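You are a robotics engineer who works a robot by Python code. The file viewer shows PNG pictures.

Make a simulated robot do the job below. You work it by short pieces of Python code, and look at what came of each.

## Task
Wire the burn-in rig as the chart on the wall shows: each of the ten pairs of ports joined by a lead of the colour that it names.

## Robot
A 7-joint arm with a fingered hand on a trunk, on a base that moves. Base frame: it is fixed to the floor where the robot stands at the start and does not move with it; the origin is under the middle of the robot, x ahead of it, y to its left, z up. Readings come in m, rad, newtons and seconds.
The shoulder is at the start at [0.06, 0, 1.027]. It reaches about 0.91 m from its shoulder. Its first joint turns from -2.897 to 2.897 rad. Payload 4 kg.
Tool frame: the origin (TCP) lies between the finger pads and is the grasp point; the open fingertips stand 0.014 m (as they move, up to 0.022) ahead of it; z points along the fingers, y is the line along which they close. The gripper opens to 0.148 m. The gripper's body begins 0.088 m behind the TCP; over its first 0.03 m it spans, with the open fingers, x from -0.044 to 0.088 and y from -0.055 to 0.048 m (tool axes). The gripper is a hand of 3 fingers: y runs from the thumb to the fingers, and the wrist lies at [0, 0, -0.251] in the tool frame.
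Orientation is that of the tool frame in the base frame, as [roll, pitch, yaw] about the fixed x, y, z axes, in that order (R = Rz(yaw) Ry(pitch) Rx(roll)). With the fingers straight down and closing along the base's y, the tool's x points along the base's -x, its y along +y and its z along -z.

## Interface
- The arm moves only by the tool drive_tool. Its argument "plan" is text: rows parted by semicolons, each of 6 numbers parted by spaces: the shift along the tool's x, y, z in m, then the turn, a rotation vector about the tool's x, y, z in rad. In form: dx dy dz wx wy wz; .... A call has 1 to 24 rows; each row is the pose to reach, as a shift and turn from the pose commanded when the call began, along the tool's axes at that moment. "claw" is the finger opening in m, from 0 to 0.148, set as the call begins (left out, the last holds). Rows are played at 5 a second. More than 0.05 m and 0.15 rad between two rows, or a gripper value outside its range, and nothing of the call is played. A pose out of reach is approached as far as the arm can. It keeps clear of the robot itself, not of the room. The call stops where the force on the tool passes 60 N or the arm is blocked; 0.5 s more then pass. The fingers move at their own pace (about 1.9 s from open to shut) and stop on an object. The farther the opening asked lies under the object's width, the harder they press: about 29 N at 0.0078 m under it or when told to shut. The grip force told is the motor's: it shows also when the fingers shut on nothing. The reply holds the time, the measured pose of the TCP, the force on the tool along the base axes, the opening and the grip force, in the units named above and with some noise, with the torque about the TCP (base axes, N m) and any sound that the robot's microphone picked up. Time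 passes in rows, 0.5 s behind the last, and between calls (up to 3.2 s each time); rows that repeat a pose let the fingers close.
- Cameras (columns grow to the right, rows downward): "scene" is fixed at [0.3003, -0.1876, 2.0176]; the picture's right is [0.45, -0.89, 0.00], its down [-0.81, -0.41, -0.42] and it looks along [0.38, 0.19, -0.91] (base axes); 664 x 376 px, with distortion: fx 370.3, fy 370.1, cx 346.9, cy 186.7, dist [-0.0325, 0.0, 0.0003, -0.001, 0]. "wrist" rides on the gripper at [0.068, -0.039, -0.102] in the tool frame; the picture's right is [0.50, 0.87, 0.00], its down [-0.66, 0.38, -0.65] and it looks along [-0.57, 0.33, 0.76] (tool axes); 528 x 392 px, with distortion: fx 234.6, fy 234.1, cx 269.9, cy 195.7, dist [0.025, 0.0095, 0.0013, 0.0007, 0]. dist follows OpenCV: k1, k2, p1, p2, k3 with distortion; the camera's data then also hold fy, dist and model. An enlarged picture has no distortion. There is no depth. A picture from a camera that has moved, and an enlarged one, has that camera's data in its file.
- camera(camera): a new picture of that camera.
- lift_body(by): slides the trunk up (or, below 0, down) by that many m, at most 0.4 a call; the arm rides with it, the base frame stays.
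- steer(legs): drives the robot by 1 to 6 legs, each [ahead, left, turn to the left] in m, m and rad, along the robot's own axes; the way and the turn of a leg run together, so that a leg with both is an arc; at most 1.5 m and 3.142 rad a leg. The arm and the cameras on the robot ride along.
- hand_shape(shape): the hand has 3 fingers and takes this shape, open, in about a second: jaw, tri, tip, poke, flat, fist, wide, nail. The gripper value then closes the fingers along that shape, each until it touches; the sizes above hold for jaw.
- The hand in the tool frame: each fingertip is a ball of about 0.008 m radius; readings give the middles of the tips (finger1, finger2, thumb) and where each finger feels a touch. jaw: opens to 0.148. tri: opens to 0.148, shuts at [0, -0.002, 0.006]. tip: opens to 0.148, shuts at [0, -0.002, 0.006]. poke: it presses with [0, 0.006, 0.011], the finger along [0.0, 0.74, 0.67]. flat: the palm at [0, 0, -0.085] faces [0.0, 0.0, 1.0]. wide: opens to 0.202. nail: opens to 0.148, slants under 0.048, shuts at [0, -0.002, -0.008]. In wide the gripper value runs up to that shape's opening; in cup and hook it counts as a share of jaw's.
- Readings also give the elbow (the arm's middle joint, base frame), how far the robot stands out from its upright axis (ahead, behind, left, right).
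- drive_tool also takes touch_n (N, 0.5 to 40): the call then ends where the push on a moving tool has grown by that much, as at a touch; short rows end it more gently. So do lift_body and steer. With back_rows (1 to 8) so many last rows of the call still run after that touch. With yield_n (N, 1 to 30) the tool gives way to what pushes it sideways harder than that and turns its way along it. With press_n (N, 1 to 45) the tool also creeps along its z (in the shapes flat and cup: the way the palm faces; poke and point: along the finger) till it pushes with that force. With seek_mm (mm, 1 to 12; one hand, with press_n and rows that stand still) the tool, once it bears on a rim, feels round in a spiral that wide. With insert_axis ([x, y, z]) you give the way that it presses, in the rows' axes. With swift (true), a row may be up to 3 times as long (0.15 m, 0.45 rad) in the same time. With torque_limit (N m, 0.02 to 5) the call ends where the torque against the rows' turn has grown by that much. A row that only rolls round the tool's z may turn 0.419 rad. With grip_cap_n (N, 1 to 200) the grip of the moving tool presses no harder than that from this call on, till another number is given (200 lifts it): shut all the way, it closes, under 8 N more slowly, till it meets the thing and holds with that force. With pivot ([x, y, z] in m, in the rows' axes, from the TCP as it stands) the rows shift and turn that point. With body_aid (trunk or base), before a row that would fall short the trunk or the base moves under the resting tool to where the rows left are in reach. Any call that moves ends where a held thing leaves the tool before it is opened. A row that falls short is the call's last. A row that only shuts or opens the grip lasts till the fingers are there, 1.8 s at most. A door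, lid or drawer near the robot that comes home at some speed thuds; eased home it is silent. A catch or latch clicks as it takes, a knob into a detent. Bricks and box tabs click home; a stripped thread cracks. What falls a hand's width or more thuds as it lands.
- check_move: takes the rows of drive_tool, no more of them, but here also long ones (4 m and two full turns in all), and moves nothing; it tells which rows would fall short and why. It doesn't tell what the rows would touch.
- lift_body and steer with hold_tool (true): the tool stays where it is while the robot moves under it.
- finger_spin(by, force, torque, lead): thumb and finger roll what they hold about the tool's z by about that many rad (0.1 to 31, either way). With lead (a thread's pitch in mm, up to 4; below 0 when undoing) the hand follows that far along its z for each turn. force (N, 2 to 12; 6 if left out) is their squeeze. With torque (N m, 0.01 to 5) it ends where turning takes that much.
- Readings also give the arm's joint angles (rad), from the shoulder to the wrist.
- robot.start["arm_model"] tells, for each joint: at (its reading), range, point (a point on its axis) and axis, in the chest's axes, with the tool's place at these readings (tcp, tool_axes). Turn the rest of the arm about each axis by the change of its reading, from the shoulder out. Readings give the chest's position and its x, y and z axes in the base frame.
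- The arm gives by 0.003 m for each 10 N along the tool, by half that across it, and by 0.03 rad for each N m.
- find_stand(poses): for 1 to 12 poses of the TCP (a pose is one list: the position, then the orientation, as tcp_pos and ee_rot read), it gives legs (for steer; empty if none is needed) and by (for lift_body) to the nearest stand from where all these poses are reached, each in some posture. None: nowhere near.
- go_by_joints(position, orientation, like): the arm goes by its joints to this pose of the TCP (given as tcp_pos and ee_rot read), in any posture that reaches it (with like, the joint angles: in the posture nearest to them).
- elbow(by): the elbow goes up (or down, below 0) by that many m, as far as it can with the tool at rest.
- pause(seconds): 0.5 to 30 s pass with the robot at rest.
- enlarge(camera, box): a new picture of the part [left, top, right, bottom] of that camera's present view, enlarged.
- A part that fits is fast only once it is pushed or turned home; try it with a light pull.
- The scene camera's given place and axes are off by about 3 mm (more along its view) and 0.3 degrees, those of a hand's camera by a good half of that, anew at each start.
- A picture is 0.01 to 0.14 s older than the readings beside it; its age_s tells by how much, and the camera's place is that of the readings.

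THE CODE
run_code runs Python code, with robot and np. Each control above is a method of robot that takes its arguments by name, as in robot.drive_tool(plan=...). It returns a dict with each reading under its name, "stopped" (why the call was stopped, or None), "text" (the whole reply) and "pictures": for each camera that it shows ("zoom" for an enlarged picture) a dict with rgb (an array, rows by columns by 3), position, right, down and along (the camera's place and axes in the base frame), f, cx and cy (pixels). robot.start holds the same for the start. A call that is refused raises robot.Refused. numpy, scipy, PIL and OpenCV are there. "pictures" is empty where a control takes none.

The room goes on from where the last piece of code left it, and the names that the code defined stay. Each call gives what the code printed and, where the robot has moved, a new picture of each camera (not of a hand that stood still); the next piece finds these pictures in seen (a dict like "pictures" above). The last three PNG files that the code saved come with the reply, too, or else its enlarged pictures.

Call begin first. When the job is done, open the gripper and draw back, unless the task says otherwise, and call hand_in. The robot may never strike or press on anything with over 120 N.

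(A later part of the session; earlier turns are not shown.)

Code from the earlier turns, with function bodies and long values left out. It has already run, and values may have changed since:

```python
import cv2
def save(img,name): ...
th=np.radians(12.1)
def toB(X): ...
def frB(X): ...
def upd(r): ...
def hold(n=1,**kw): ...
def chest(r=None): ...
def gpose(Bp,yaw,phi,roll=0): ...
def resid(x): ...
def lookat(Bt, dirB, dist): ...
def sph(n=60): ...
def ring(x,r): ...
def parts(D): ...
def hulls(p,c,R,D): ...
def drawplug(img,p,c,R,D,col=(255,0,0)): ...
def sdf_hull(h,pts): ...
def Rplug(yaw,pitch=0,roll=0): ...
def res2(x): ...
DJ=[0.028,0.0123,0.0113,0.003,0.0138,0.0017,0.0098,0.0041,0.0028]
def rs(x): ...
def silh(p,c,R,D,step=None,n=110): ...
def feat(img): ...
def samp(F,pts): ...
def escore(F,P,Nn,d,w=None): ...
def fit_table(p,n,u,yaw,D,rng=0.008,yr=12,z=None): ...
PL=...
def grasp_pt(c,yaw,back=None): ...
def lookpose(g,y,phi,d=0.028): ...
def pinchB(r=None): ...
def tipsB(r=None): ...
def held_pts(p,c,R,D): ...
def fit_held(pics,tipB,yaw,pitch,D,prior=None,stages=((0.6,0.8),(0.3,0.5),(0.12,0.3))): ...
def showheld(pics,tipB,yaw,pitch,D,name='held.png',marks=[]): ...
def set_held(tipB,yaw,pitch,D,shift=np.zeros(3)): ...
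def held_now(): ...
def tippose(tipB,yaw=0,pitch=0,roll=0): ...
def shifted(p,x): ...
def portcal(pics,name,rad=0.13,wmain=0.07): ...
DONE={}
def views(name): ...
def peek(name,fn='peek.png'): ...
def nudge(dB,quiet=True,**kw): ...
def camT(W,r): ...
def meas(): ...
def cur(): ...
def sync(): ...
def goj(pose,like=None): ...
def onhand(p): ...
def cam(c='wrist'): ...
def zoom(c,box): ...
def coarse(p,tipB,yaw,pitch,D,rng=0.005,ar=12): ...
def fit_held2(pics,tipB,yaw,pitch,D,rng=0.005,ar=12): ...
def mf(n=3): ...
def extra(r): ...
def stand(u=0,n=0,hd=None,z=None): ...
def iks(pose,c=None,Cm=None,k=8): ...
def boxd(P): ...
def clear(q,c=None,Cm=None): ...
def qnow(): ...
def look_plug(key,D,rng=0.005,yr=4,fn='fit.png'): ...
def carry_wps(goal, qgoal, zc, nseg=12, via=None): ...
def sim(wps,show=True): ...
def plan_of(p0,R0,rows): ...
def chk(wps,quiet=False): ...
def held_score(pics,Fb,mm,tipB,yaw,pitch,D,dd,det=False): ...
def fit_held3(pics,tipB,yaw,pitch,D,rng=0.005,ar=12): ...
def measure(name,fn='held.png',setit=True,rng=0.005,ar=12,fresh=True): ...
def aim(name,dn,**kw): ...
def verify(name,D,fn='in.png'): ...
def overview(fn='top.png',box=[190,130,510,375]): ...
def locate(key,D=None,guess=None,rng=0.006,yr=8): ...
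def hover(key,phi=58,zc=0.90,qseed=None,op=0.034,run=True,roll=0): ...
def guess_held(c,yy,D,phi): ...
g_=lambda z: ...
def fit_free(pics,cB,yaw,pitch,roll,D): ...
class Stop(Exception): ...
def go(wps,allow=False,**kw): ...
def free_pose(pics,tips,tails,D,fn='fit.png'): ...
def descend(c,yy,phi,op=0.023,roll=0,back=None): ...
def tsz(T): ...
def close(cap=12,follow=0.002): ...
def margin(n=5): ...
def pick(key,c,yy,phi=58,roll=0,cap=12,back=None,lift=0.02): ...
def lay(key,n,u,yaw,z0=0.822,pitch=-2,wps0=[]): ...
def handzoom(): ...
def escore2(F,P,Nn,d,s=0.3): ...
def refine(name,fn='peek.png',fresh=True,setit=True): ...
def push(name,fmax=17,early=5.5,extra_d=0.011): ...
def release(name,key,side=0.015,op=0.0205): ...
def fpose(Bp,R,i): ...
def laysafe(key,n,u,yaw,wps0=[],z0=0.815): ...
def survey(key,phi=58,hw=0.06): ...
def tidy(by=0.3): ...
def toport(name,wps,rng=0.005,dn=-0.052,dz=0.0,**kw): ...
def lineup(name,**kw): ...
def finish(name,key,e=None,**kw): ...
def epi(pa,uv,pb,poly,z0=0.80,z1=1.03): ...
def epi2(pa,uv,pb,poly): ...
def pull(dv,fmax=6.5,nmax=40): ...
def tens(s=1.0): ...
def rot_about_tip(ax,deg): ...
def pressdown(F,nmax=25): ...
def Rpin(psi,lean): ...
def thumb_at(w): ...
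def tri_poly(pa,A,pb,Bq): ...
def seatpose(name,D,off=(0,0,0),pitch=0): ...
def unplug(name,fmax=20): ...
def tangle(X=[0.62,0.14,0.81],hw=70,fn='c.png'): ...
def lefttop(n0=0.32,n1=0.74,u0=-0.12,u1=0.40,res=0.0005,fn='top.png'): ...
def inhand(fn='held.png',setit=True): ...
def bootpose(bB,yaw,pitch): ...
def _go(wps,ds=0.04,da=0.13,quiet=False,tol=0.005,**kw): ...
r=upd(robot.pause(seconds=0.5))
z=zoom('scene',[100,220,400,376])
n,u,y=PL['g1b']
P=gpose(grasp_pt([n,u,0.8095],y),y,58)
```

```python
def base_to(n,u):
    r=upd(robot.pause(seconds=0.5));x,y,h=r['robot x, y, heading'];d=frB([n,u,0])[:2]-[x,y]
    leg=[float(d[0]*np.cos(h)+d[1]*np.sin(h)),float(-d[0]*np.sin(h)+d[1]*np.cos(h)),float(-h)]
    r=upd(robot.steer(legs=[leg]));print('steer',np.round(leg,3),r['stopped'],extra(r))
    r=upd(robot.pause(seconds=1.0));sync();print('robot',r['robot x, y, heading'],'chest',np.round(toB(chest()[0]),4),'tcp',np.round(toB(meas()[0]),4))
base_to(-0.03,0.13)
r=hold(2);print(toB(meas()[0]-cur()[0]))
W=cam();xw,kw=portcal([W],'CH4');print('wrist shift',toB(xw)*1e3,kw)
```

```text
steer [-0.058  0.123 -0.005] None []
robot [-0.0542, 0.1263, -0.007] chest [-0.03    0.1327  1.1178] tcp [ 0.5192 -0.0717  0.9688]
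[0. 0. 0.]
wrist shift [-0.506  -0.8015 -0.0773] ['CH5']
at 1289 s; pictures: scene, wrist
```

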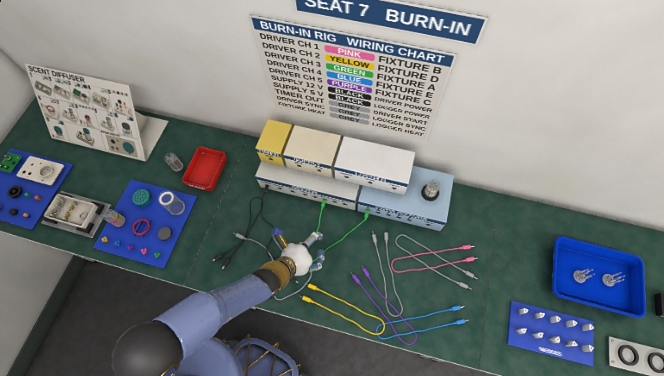

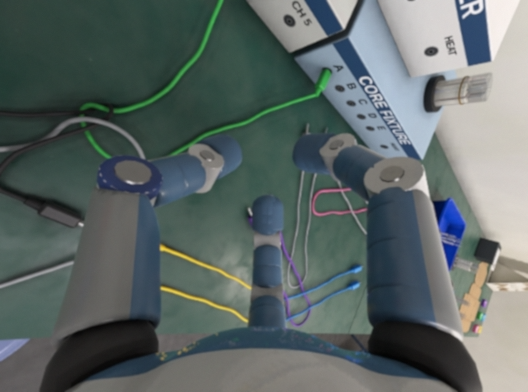

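```python
ok=hover('g1b',54,0.92,np.array([0.6,0.98,0.0,2.35,-1.35,-1.05,0.8]))
if ok: tidy();c,yy,sc=look_plug('g1b',DJ,rng=0.008,yr=8)
```

```text
q goal [ 0.58  0.7   0.02  2.45 -1.43 -0.93  1.03] 5.326181868276489e-07 {'wrist': 0.129, 'fore': 0.129, 'palm': 0.034, 'cam': 0.092}
every row is in reach
least clearance 0.055
t=1294 B [0.376  0.0535 0.8421] F [0.  1.9 0.3] w 0.0338 ff 0.1 stop: None
[ 0.71  0.85  0.13  2.44 -1.34 -0.87  0.84]
elbow [ 0.198 -0.1    1.313] [ 0.71  0.85  0.13  2.44 -1.34 -0.87  0.84] None ['out of reach, approached as far as the arm can: row 1'] tcp-cmd [ 0.3 -0.1  1.2]
plug g1b [0.3874 0.0477 0.8062] 29.0 score 0.88 vs map [-5.6 -1.3] -8.0
at 1295 s; pictures: scene, wrist, fit.png
```

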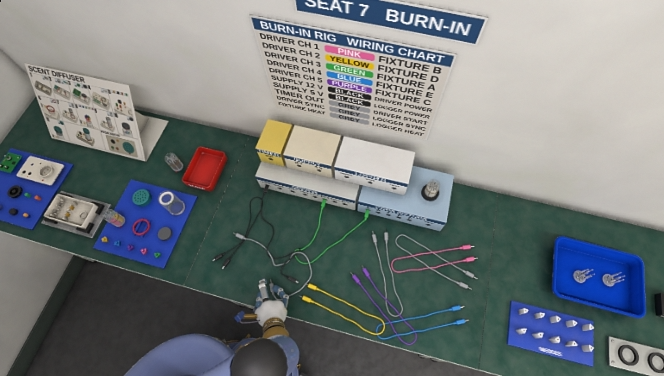

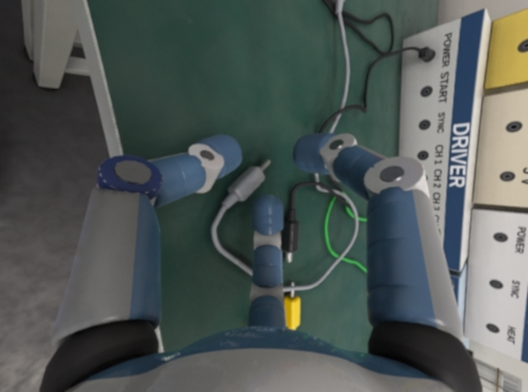

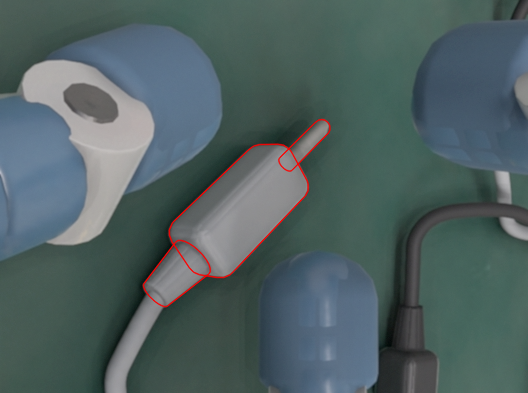

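```python
assert sc>0.6
m=pick('g1b',c,yy,53,lift=0.012,cap=12);res=inhand()
```

```text
down at pinch z 0.8055 F [-0.9  2.5  7.7] w 0.0185 touch [None, [-14.6, 16.6, 10.1], [-13.7, -13.5, 15.4]]
closed: w 0.0107 ff 12.1 F [0.1 0.4 5. ] tips [[6.2, 0.3, 5.3], [-5.9, 12.8, 5.1], [-5.9, -10.3, 5.2]] touch [[4.0, 0.9, 12.8], [-6.9, 6.2, 4.0], [-5.1, -5.2, 5.5]]
margin 2.9 mm top ahead 4.8 touch [[-1.3, -0.2, 8.4], [-6.8, 7.2, 5.0], [-5.3, -5.2, 5.8]] top tip [ 3.7 -1.1  4.3] w 0.0107 ff 8.5
(array([0.4108, 0.0634, 0.8104]), np.float64(35.0267842460905), np.float64(-5.094112335494099), array([0.67, 0.57, 0.73, 0.51], dtype=float32))
held: tip(t,s,z) [ 8.3562 -2.4815 37.0778] ax [ 0.5252 -0.1052  0.8445] phi 58.1
tips above plug axis [13.5  4.5  4.7] behind the pin tip [-29.  -36.  -33.6]
at 1313 s; pictures: scene, wrist, held.png
```

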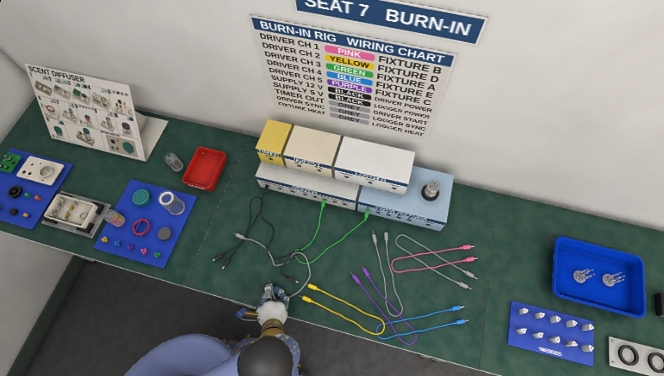

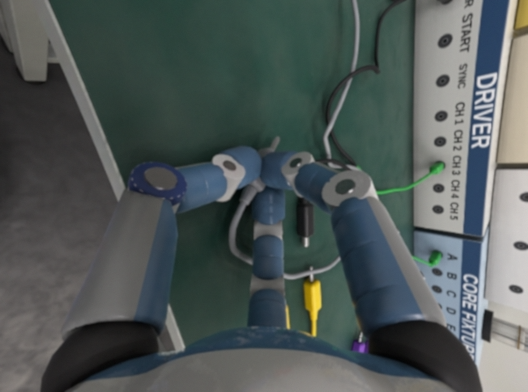

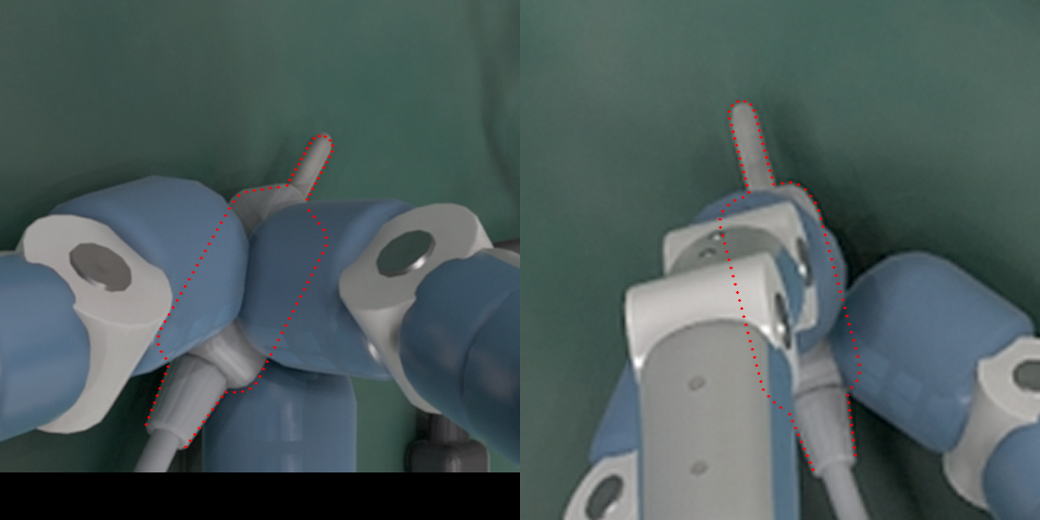

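```python
wps=[tippose([0.42,0.04,0.84],33,-5),tippose([0.46,-0.02,0.89],25,-5),tippose([0.54,-0.03,0.92],15,-3)]
print(sim(wps));assert chk(wps)
r=go(wps,ds=0.01,da=0.05,touch_n=3);m=margin(2)
if m and m>1.8 and r['width']>0.0098:
    wps=[tippose([0.61,0.04,0.92],8,-3),tippose([0.65,0.115,0.90],0,0)];assert chk(wps)
    r=go(wps,ds=0.01,da=0.05,touch_n=3);m=margin(2)
z=tangle([0.53,0.06,0.81],75)
```

```text
[0.39  0.022 0.845] yaw 33 pitch -5 [ 0.72  0.79  0.14  2.47 -1.19 -0.87  0.85] 0.0 0.071
[ 0.428 -0.034  0.895] yaw 25 pitch -5 [ 0.74  0.62  0.17  2.4  -1.23 -0.79  1.14] 0.0 0.121
[ 0.506 -0.038  0.924] yaw 15 pitch -3 [ 0.59  0.59  0.23  2.3  -0.89 -0.69  1.19] 0.0 0.146
0.071
every row is in reach
t=1322 B [ 0.5051 -0.0394  0.9342] F [-0.1 -0.4  0.3] w 0.0108 ff 8.8 stop: None
margin 1.9 mm top ahead 5.0 touch [[-2.0, -1.3, 7.6], [-6.0, 7.2, 4.4], [-6.4, -4.7, 4.8]] top tip [ 3.4 -1.4  4.2] w 0.0108 ff 8.2
every row is in reach
t=1331 B [0.6124 0.1165 0.9119] F [ 0.1  0.4 -0.2] w 0.0108 ff 8.7 stop: None
margin 2.4 mm top ahead 3.9 touch [[-2.5, -0.5, 6.6], [-6.6, 7.2, 4.0], [-6.4, -5.3, 5.4]] top tip [ 3.4 -1.4  4.2] w 0.0108 ff 8.4
at 1332 s; pictures: scene, wrist, c.png
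```

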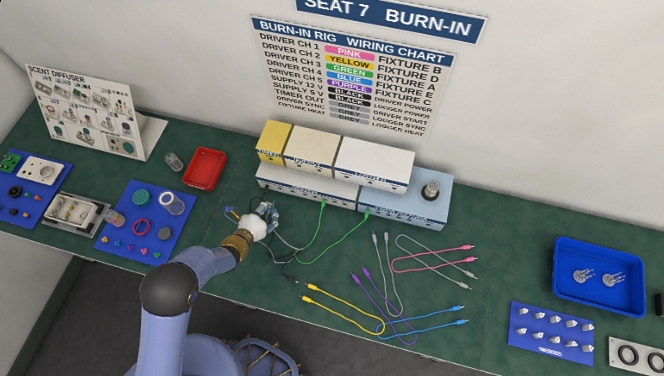

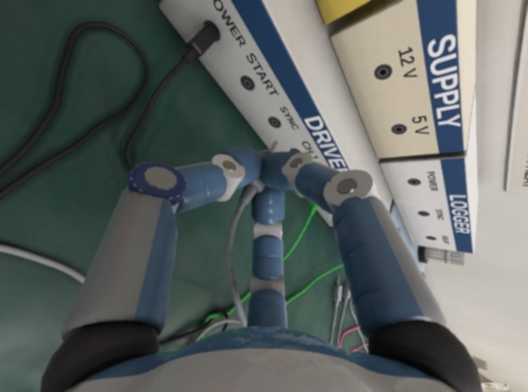

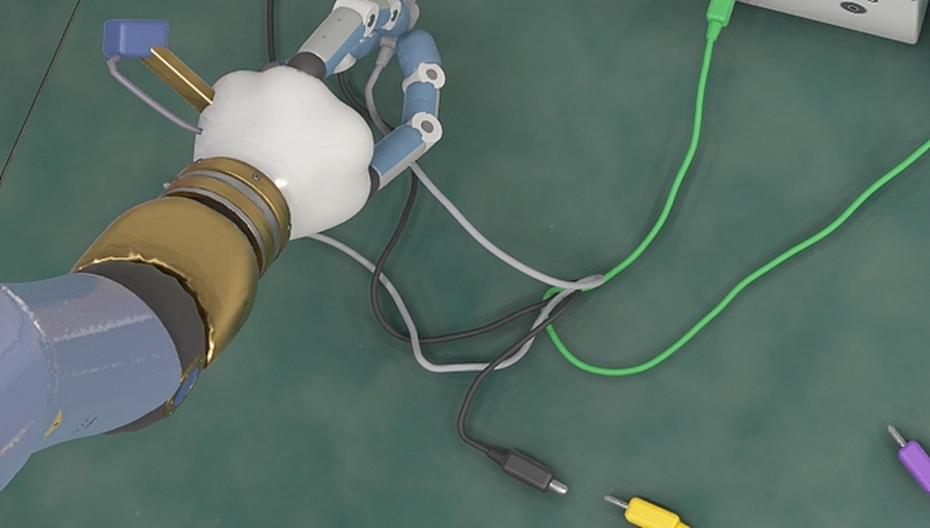

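```python
res=toport('START',[tippose([0.66,0.125,0.86],0,0)])
```

```text
least clearance 0.054
every row is in reach
t=1333 B [0.6301 0.1278 0.8473] F [-0.9  0.8 -0.6] w 0.0108 ff 8.3 stop: None
margin 1.8 mm top ahead 4.0 touch [[-2.6, -0.6, 6.9], [-6.1, 7.0, 3.8], [-6.4, -5.5, 5.2]] top tip [ 3.4 -1.4  4.2] w 0.0108 ff 8.0
[-0.14  0.94  0.18  2.01  0.25 -0.84  0.83]
wrist shift [ 0.18 -1.37 -1.55] ['DSYNC', '12V', 'START'] scene shift [ 0.25  0.21 -0.45] ['12V', 'START', 'DSYNC', 'CH1', 'CH2']
tip-port mm [-52.84  -2.76  -3.51] yaw -4.2 pitch -5.0 [0.65 0.35 0.69 0.52] moved in hand [-1.01 -1.4  -1.96]
held: tip(t,s,z) [ 6.2374 -0.9848 37.3831] ax [ 0.4519 -0.0328  0.8915] phi 63.1
at 1335 s; pictures: scene, wrist, held.png
```

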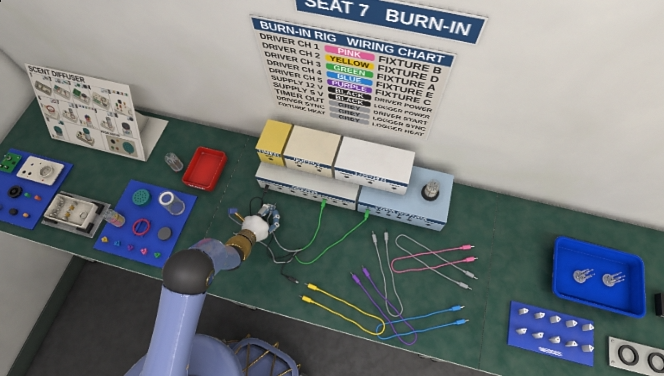

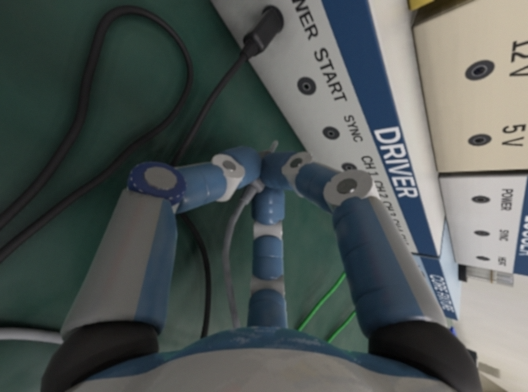

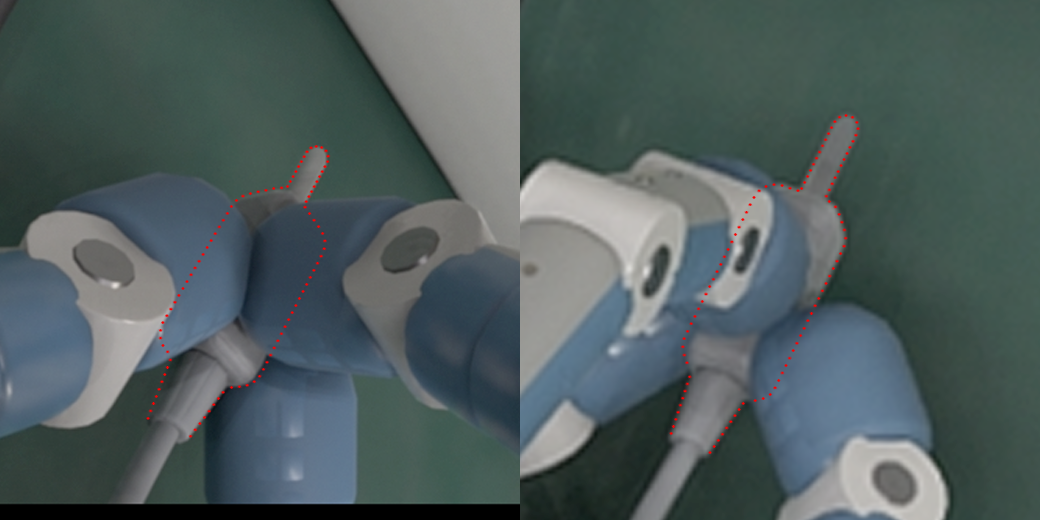

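```python
e=lineup('START');print(e)
```

```text
wrist shift [-0.06 -0.82 -0.13] ['START', '12V'] scene shift [ 0.34  0.16 -0.54] ['12V', 'START', 'DSYNC', 'CH1', 'CH2']
refine: along ray 1.6, change [ 0.59 -0.64 -1.12] tip-port [-4.65 -0.09  0.3 ] yaw 0.3 pitch 0.0 [0.53 0.44 0.09 0.63 0.58 0.3 ]
held: tip(t,s,z) [ 5.5114 -0.3673 38.4303] ax [ 0.452  -0.0385  0.8912] phi 63.1
[-0.0047 -0.0001  0.0003]
at 1338 s; pictures: scene, wrist, peek.png
```

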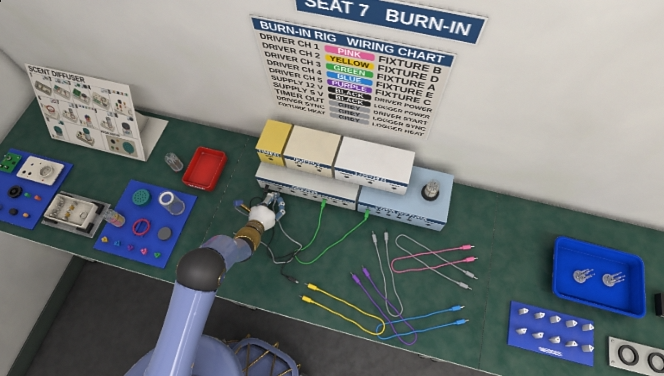

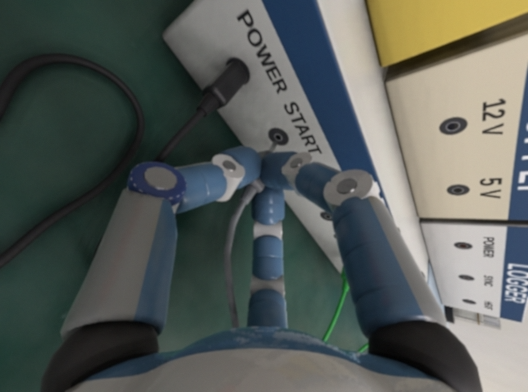

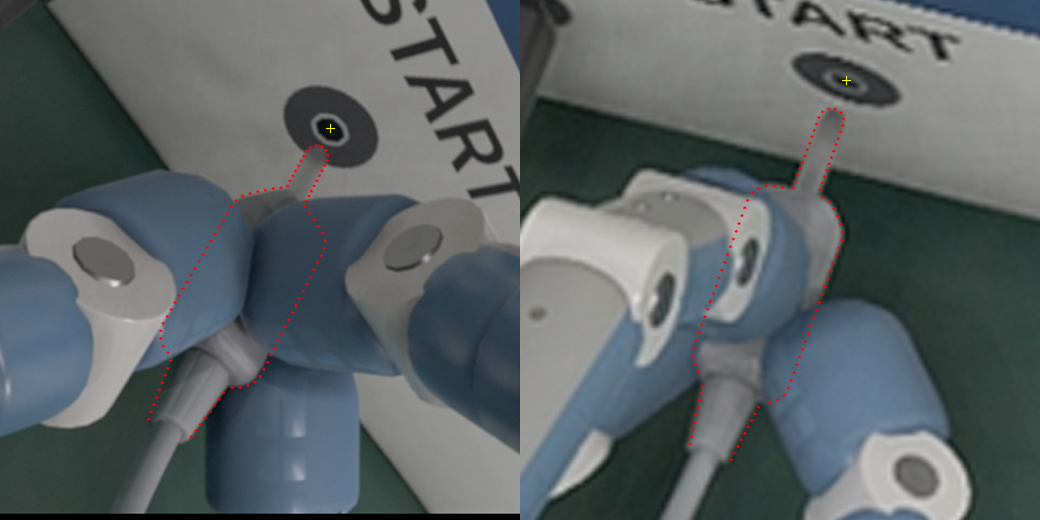

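```python
ok=finish('START','g1b',e);print(DONE)
```

```text
>> ['heard: snap']
0.5:-0.5/-0.1/0.1(9) 2.0:0.2/0.2/-0.1(8) 3.5:2.0/-0.1/0.2(8) 5.0:2.0/0.2/0.5(12) 6.5:3.6/0.3/0.7(12) 8.0:3.1/0.4/0.4(12) 9.5:3.4/0.3/1.0(12) 11.0:5.7/0.1/0.9(12) 12.5:7.4/0.0/0.7(12) 14.0:9.0/0.3/1.1(12) 15.5:10.2/0.4/0.8(12) 17.0:10.9/-0.2/1.1(12) 18.5:8.9/0.3/1.0(12) 20.0:10.0/-0.0/1.1(12)
SNAP ff 11.8 [[-3.3, -1.8, 5.6], [-7.3, 6.4, 3.9], [-6.8, -5.8, 3.9]]
seat force [-11.6  -0.8   0.8]
open [-0.1  0.  -0. ] 0.021 None
{'DPOWER': 'k2a', 'CH3': 'gr1', 'A': 'gr2', 'START': 'g1b'}
at 1368 s; pictures: scene, wrist, in.png
```

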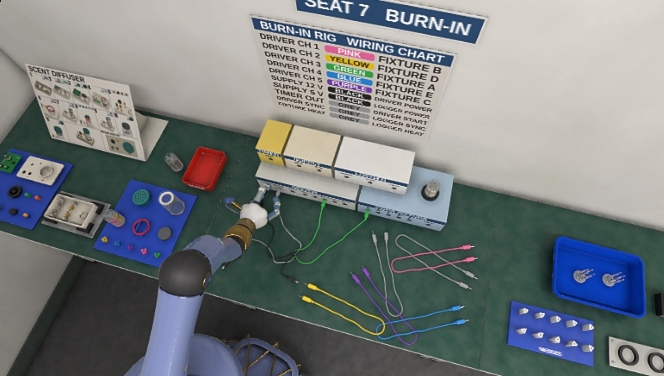

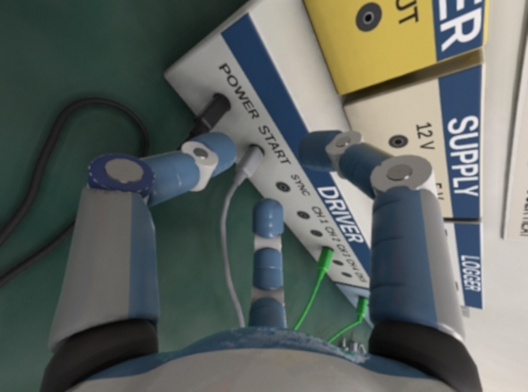

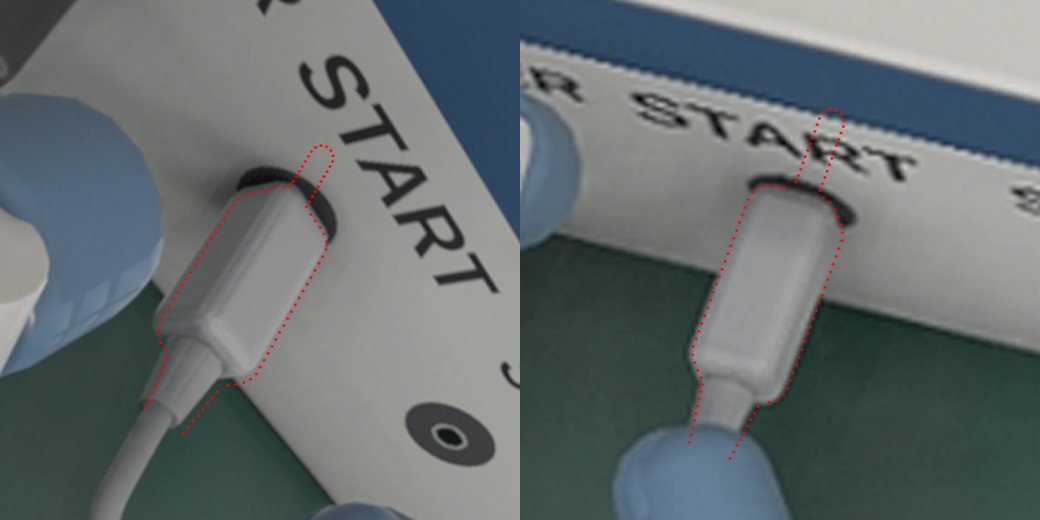

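```python
r=nudge([-0.02,0,0.04],ds=0.01,touch_n=2.5)
wps=[gpose([0.56,0.32,1.0],0,50)];assert chk(wps);r=go(wps,ds=0.03,da=0.1);overview()
```

```text
every row is in reach
t=1372 B [0.5589 0.3196 1.0121] F [0.5 0.9 0.7] w 0.0407 ff 0.0 stop: None
at 1372 s; pictures: scene, wrist, top.png
```

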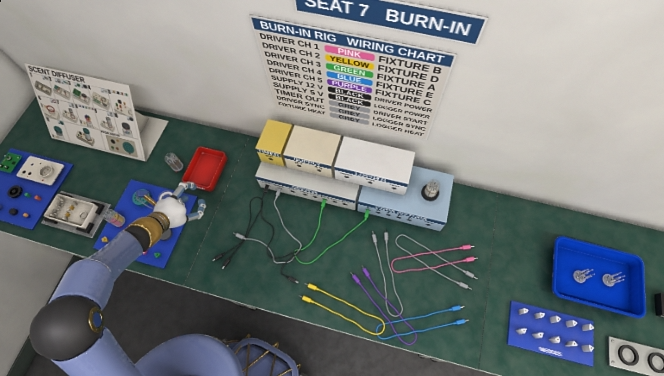

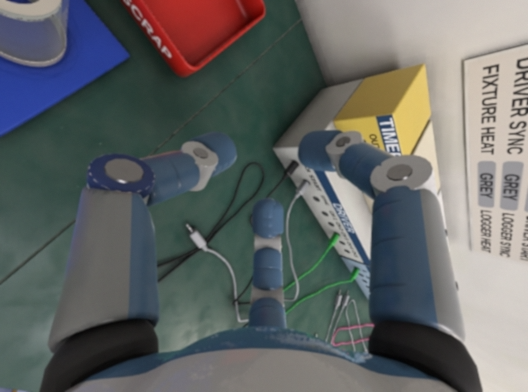

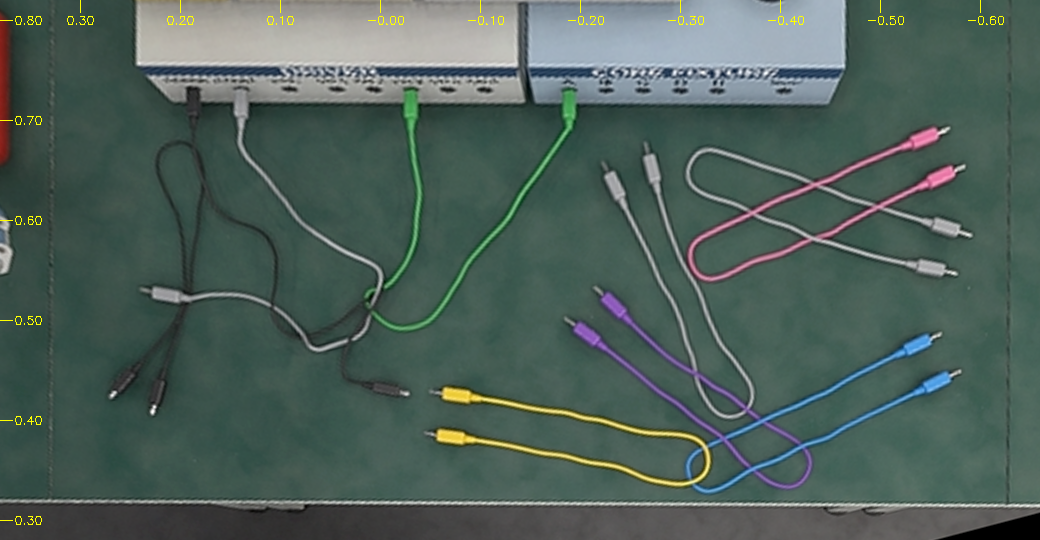

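```python
z=tangle([0.40,-0.36,0.803],40,'c.png')
z,c,yy,sc=locate('g2b');z,c,yy,sc=locate('g2a')
wps=[gpose([0.56,0.0,0.97],10,50)];assert chk(wps);r=go(wps,ds=0.04,da=0.1)
ok=hover('g2a',53,0.93)
if ok: tidy();c,yy,sc=look_plug('g2a',DJ)
```

```text
scene g2b [ 0.6499 -0.2722  0.8062] 14.5 0.85
scene g2a [ 0.6331 -0.2352  0.8062] 26.0 0.85
every row is in reach
t=1374 B [ 0.5601 -0.0004  0.9803] F [1.  1.  0.2] w 0.0407 ff 0.1 stop: None
q goal [ 0.82  1.29  0.49  0.97  0.61  0.82 -0.75] 8.58711599200881e-06 {'wrist': 0.11, 'fore': 0.11, 'palm': 0.035, 'cam': 0.091}
every row is in reach
least clearance 0.056
t=1379 B [ 0.617  -0.2289  0.8408] F [-0.1 -0.2  0.1] w 0.0341 ff 0.0 stop: None
[ 1.09  1.66  1.29  1.01 -0.58  0.76 -0.22]
elbow [ 0.23  -0.147  1.174] [ 0.73  1.31  0.27  1.    0.91  0.85 -0.94] None ['out of reach, approached as far as the arm can: row 1'] tcp-cmd [-0.7 -2.  -1.2]
plug g2a [ 0.6333 -0.2343  0.8062] 25.6 score 0.84 vs map [0.2 0.9] -0.4
at 1381 s; pictures: scene, wrist, c.png, fit.png
```

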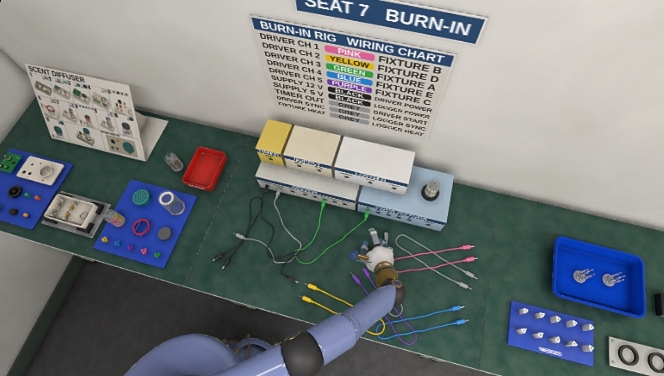

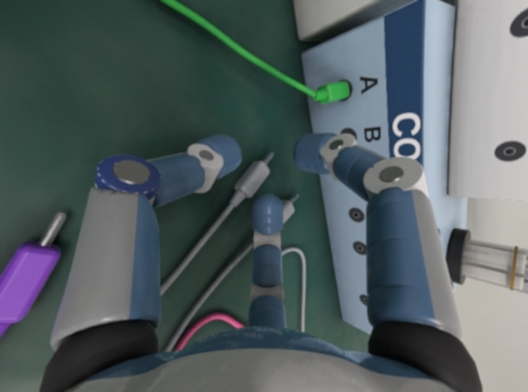

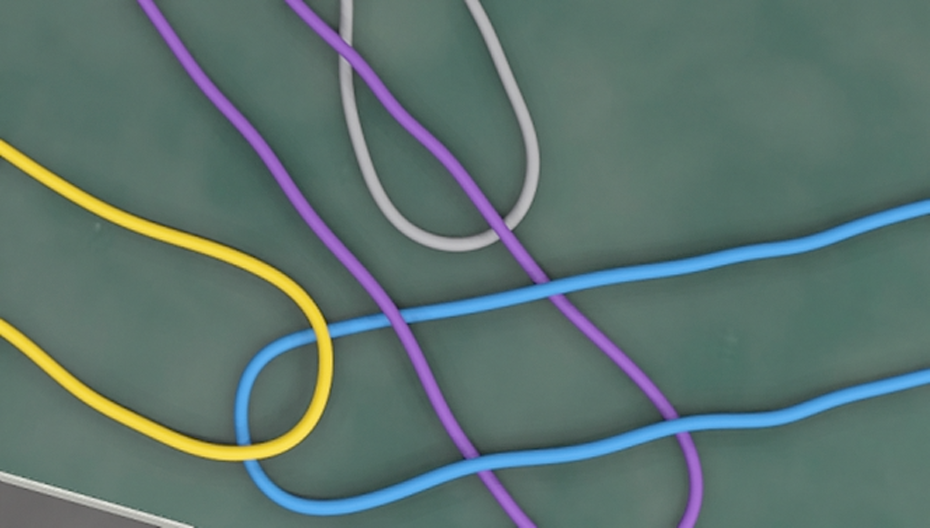

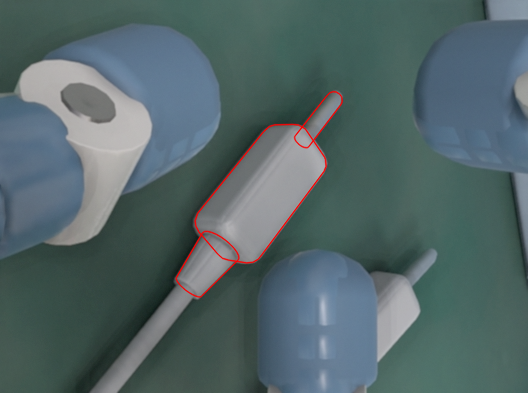

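```python
m=pick('g2a',c,yy,52,lift=0.012,cap=12);res=inhand()
```

```text
down at pinch z 0.8065 F [-0.6  0.6  5.2] w 0.0186 touch [None, [-13.3, 15.0, 10.1], [-11.8, -11.0, 14.0]]
closed: w 0.0146 ff 12.6 F [0.3 0.3 5.6] tips [[4.6, -0.0, 0.8], [-5.1, 10.7, 5.2], [-6.3, -10.5, 4.7]] touch [[2.3, -2.5, 10.6], [-5.7, 5.6, 3.7], [-6.9, -5.9, 7.3]]
touch [None, [-7.0, 7.1, 4.3], [-6.3, -5.1, 5.5]] w 0.0142
(array([ 0.6589, -0.2208,  0.8135]), np.float64(29.715858592185512), np.float64(-0.37965870302721755), array([0.7 , 0.54, 0.55, 0.42], dtype=float32))
held: tip(t,s,z) [11.1172 -1.0817 36.159 ] ax [ 0.6088 -0.0717  0.79  ] phi 52.4
tips above plug axis [17.7  5.2  5.2] behind the pin tip [-29.2 -34.9 -34.6]
at 1398 s; pictures: scene, wrist, held.png
```

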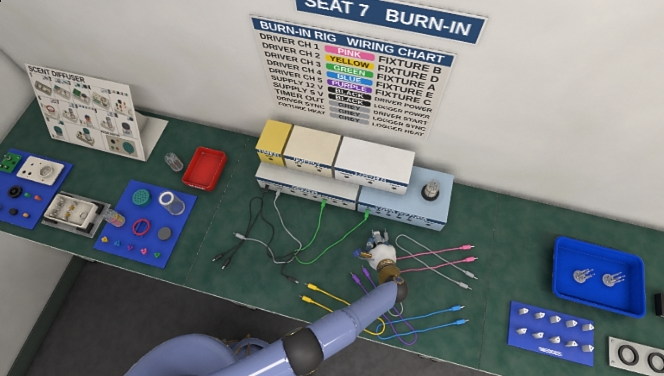

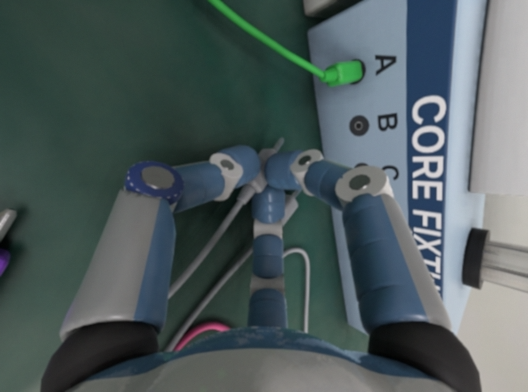

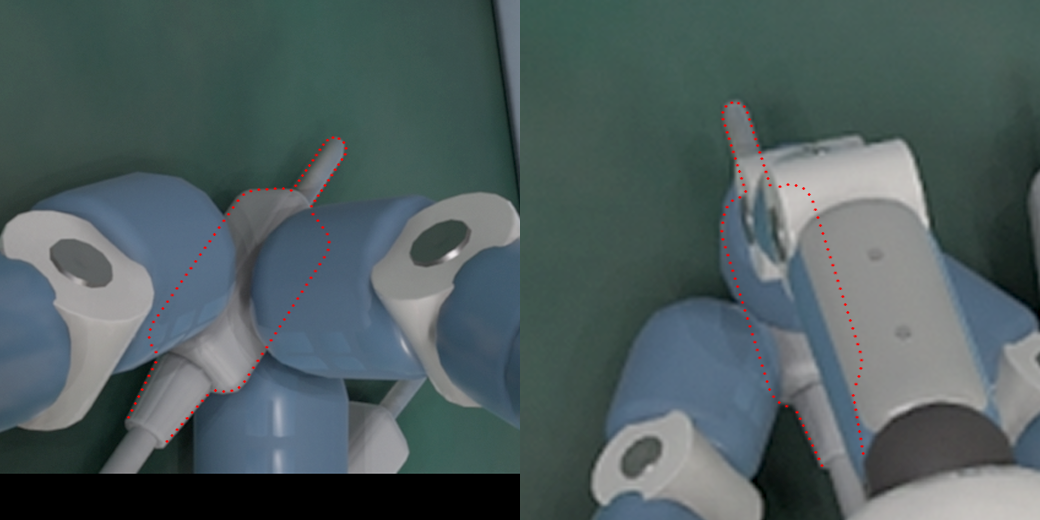

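```python
wps=[tippose([0.655,-0.21,0.86],30,-3),tippose([0.64,-0.13,0.92],45,-5),tippose([0.58,-0.03,0.95],65,-5)]
print(sim(wps));assert chk(wps)
r=go(wps,ds=0.012,da=0.05,touch_n=3);m=margin(1);print(r['width'],tsz(r['fingertips']),np.round(qnow(),2));overview()
```

```text
[ 0.623 -0.227  0.865] yaw 30 pitch -3 [ 0.68  1.2   0.22  1.05  0.88  0.84 -0.84] 0.0 0.096
[ 0.614 -0.154  0.926] yaw 45 pitch -5 [ 0.61  1.04  0.21  1.15  0.79  1.   -0.86] 0.0 0.156
[ 0.564 -0.062  0.956] yaw 65 pitch -5 [ 0.59  0.89  0.25  1.35  0.7   1.14 -1.03] 0.0 0.19
0.096
every row is in reach
t=1409 B [ 0.5642 -0.0609  0.9663] F [-0.  -0.2 -0.1] w 0.0142 ff 5.0 stop: None
touch [None, [-6.1, 7.4, 5.1], [-7.3, -5.6, 4.2]] w 0.0142
0.0142 [[7.4, 0.6, 2.2], [-6.5, 12.6, 5.6], [-6.3, -11.6, 4.9]] [ 0.6   0.9   0.27  1.34  0.67  1.14 -1.01]
at 1409 s; pictures: scene, wrist, top.png
```

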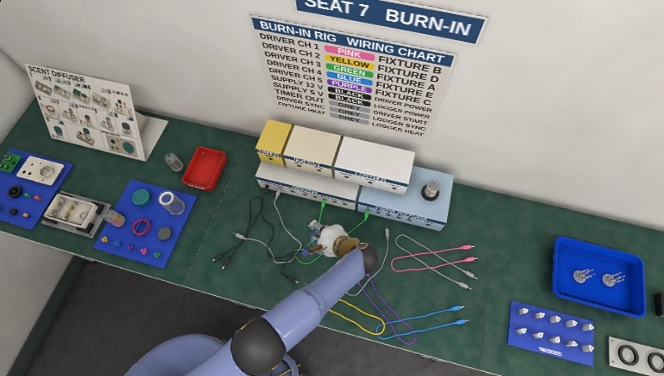

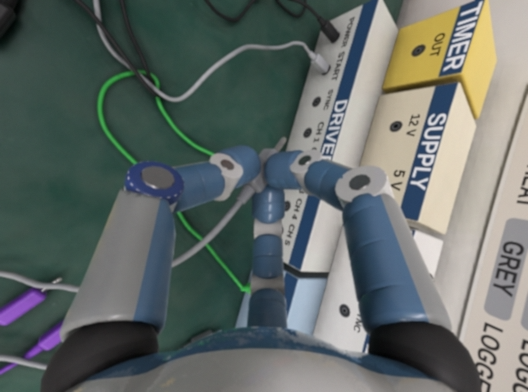

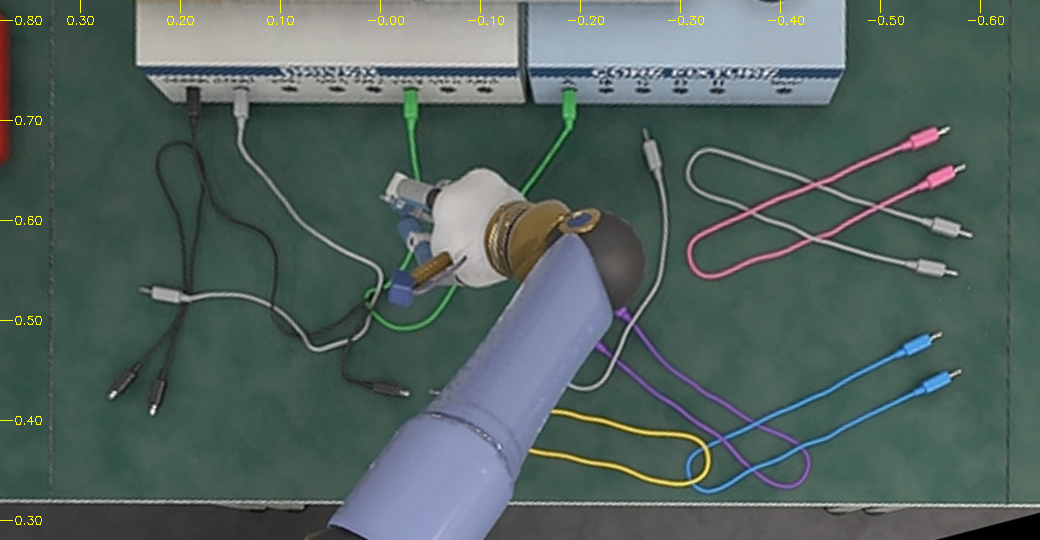

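```python
wps=[tippose([0.60,-0.06,0.95],35,-5),tippose([0.61,-0.09,0.95],0,-5)]
print(sim(wps));assert chk(wps)
r=go(wps,ds=0.012,da=0.06,touch_n=3);print(r['width'],np.round(qnow(),2));z=tangle([0.5,-0.22,0.805],45)
```

```text
[ 0.57  -0.079  0.956] yaw 35 pitch -5 [ 0.67  0.71  0.32  1.74  1.03  0.66 -1.  ] 0.0 0.19
[ 0.574 -0.088  0.956] yaw 0 pitch -5 [ 0.47  0.56  0.24  2.02  2.3   0.28 -1.66] 0.0 0.19
0.19
every row is in reach
t=1414 B [ 0.5744 -0.0896  0.9664] F [-0.2 -0.5 -0.9] w 0.0142 ff 4.8 stop: None
0.0142 [ 0.49  0.56  0.26  2.02  2.27  0.26 -1.64]
at 1414 s; pictures: scene, wrist, c.png
```

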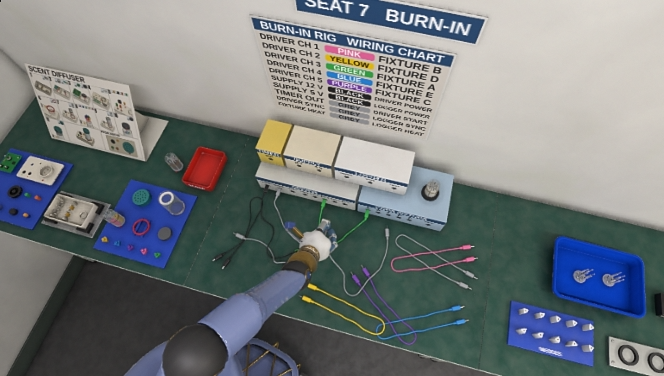

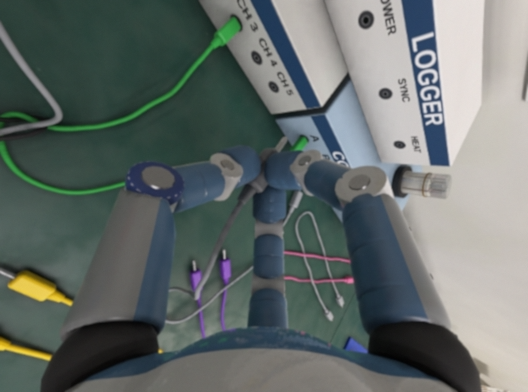

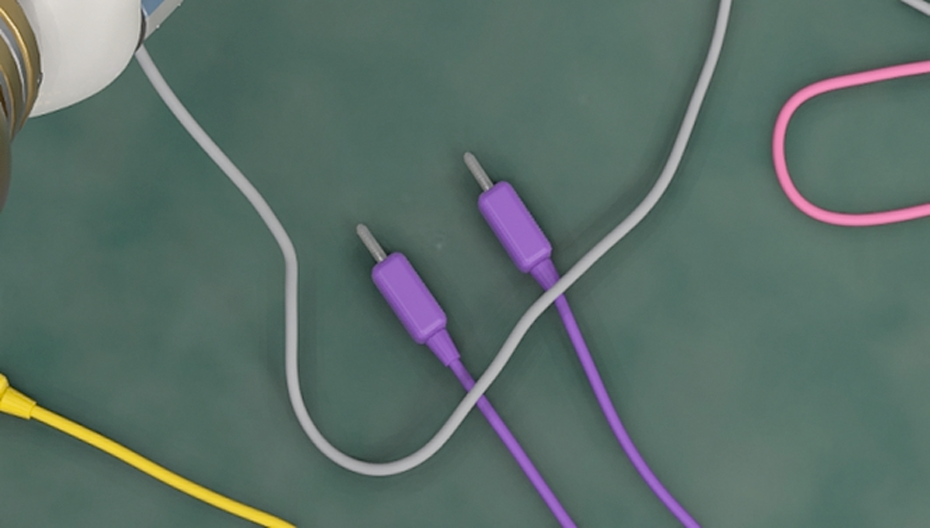

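```python
wps=[tippose([0.58,-0.14,1.01],0,-5),tippose([0.59,-0.12,1.06],0,-5),tippose([0.62,-0.02,1.02],0,-3),tippose([0.65,0.07,0.92],0,0)]
print(sim(wps));assert chk(wps)
r=go(wps,ds=0.012,da=0.06,touch_n=3);print(r['width'],tsz(r['fingertips']),np.round(qnow(),2));tidy();overview()
```

```text
[ 0.544 -0.138  1.016] yaw 0 pitch -5 [ 0.94  0.49  0.65  1.99  1.37  0.15 -0.89] 0.0 0.25
[ 0.554 -0.118  1.066] yaw 0 pitch -5 [ 0.69  0.34  0.39  1.96  1.11  0.27 -0.47] 0.0 0.299
[ 0.584 -0.018  1.025] yaw 0 pitch -3 [ 0.99  0.62  1.1   2.09  1.04 -0.31 -0.48] 0.0 0.254
[0.614 0.072 0.923] yaw 0 pitch 0 [ 0.73  1.04  1.08  2.11  0.62 -0.78 -0.21] 0.0 0.149
0.149
every row is in reach
t=1430 B [0.6138 0.0702 0.9339] F [0.7 0.  0.3] w 0.0148 ff 5.6 stop: None
0.0148 [[7.0, -0.1, 1.5], [-6.0, 12.7, 4.5], [-6.7, -10.8, 4.0]] [ 0.77  1.1   1.14  2.11  0.64 -0.81 -0.29]
elbow [0.25  0.04  1.362] [ 0.17  0.65  0.34  2.1   0.19 -0.51  0.7 ] None ['out of reach, approached as far as the arm can: row 1'] tcp-cmd [ 0.1 -0.9  0. ]
at 1432 s; pictures: scene, wrist, top.png
```

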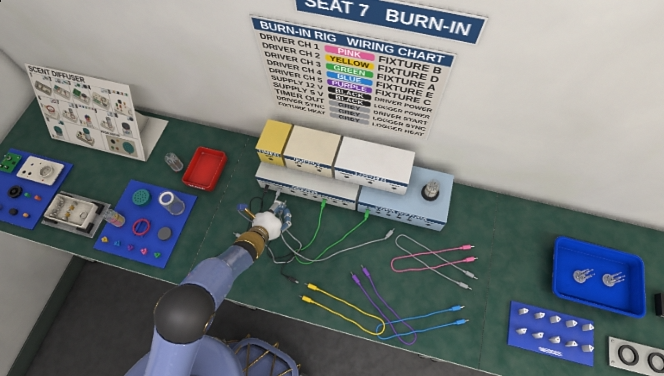

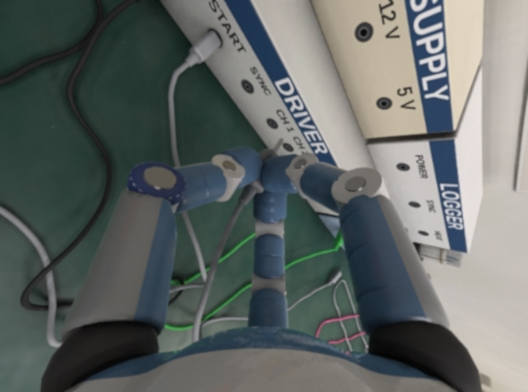

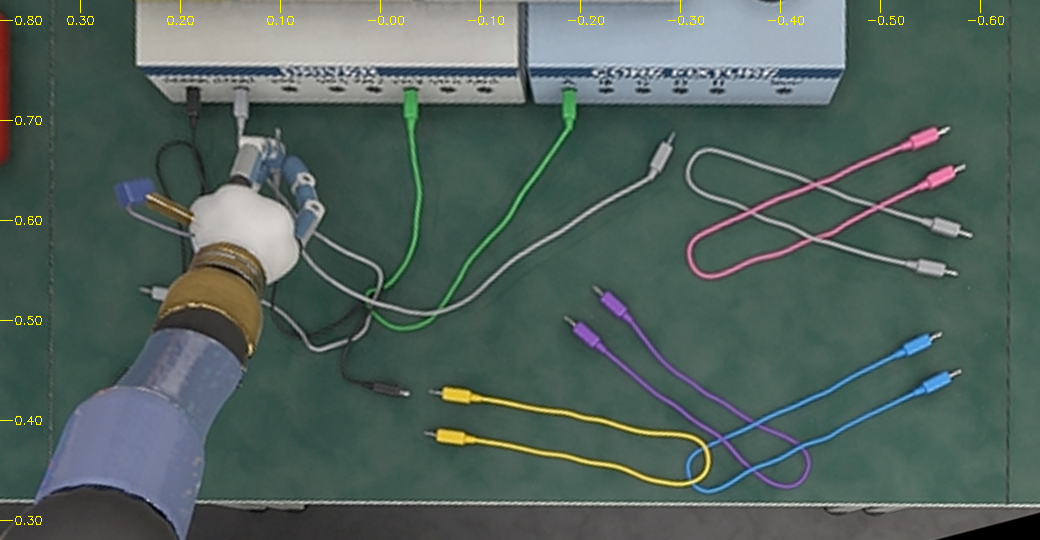

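```python
r=hold(3,grip_cap_n=15);print(r['width'],r['finger_force'],tsz(r['fingertips']),tsz(r.get('touch')))
res=toport('DSYNC',[tippose([0.66,0.078,0.87],0,0)])
if res[3][0]>0.5 and res[3][2]>0.5: e=lineup('DSYNC');print(e)
```

```text
0.0148 10.5 [[4.4, 1.0, 1.0], [-5.7, 12.1, 4.2], [-5.4, -10.3, 4.0]] [[-0.0, -3.4, 7.6], [-5.3, 6.3, 5.5], [-5.1, -4.8, 4.0]]
least clearance 0.065
every row is in reach
t=1435 B [0.6283 0.0819 0.8488] F [-0.2  0.5 -0.4] w 0.0147 ff 10.4 stop: None
margin 2.1 mm top ahead 5.5 touch [[0.3, 3.2, 8.0], [-4.5, 5.9, 5.1], [-5.2, -5.1, 4.4]] top tip [ 3.5  0.4 -0.3] w 0.0147 ff 10.1
[ 0.11  0.91  0.32  1.99  0.17 -0.66  0.68]
wrist shift [ 0.22 -1.85 -1.52] ['CH1', 'CH2', 'DSYNC'] scene shift [-0.43  0.59 -0.11] ['DSYNC', 'CH1', 'CH2']
tip-port mm [-54.01   0.34  -0.83] yaw 0.4 pitch -5.2 [0.63 0.32 0.7  0.51] moved in hand [-2.23  2.2   0.69]
held: tip(t,s,z) [10.2085 -3.1126 33.8547] ax [ 0.5338 -0.0785  0.842 ] phi 57.6
wrist shift [-0.52 -1.27 -0.81] ['DSYNC', '12V'] scene shift [-0.44  0.39  0.31] ['12V', 'DSYNC', 'CH1', 'CH2']
refine: along ray 0.4, change [ 0.21  0.01 -0.44] tip-port [-5.53  0.59  0.27] yaw 0.5 pitch -0.3 [0.36 0.41 0.1  0.64 0.59 0.27]
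held: tip(t,s,z) [ 9.9505 -3.1435 34.2646] ax [ 0.5293 -0.0871  0.8439] phi 57.9
wrist shift [-0.53 -1.92 -1.02] ['DSYNC', '12V'] scene shift [-0.45  0.41  0.34] ['12V', 'DSYNC', 'CH1', 'CH2']
refine: along ray 0.2, change [ 0.18 -0.07 -0.21] tip-port [-5.36 -0.48 -0.31] yaw 0.5 pitch -0.6 [0.36 0.43 0.09 0.63 0.6  0.27]
held: tip(t,s,z) [ 9.8714 -3.0866 34.5333] ax [ 0.5242 -0.0869  0.8471] phi 58.3
wrist shift [-0.35 -2.18 -0.87] ['DSYNC', '12V'] scene shift [-0.44  0.41  0.33] ['12V', 'DSYNC', 'CH1', 'CH2']
tip-port mm [-5.18 -0.45  0.03] yaw 0.5 pitch -0.6
[-0.0052 -0.0005  0.    ]
at 1443 s; pictures: scene, wrist, held.png, peek.png
```

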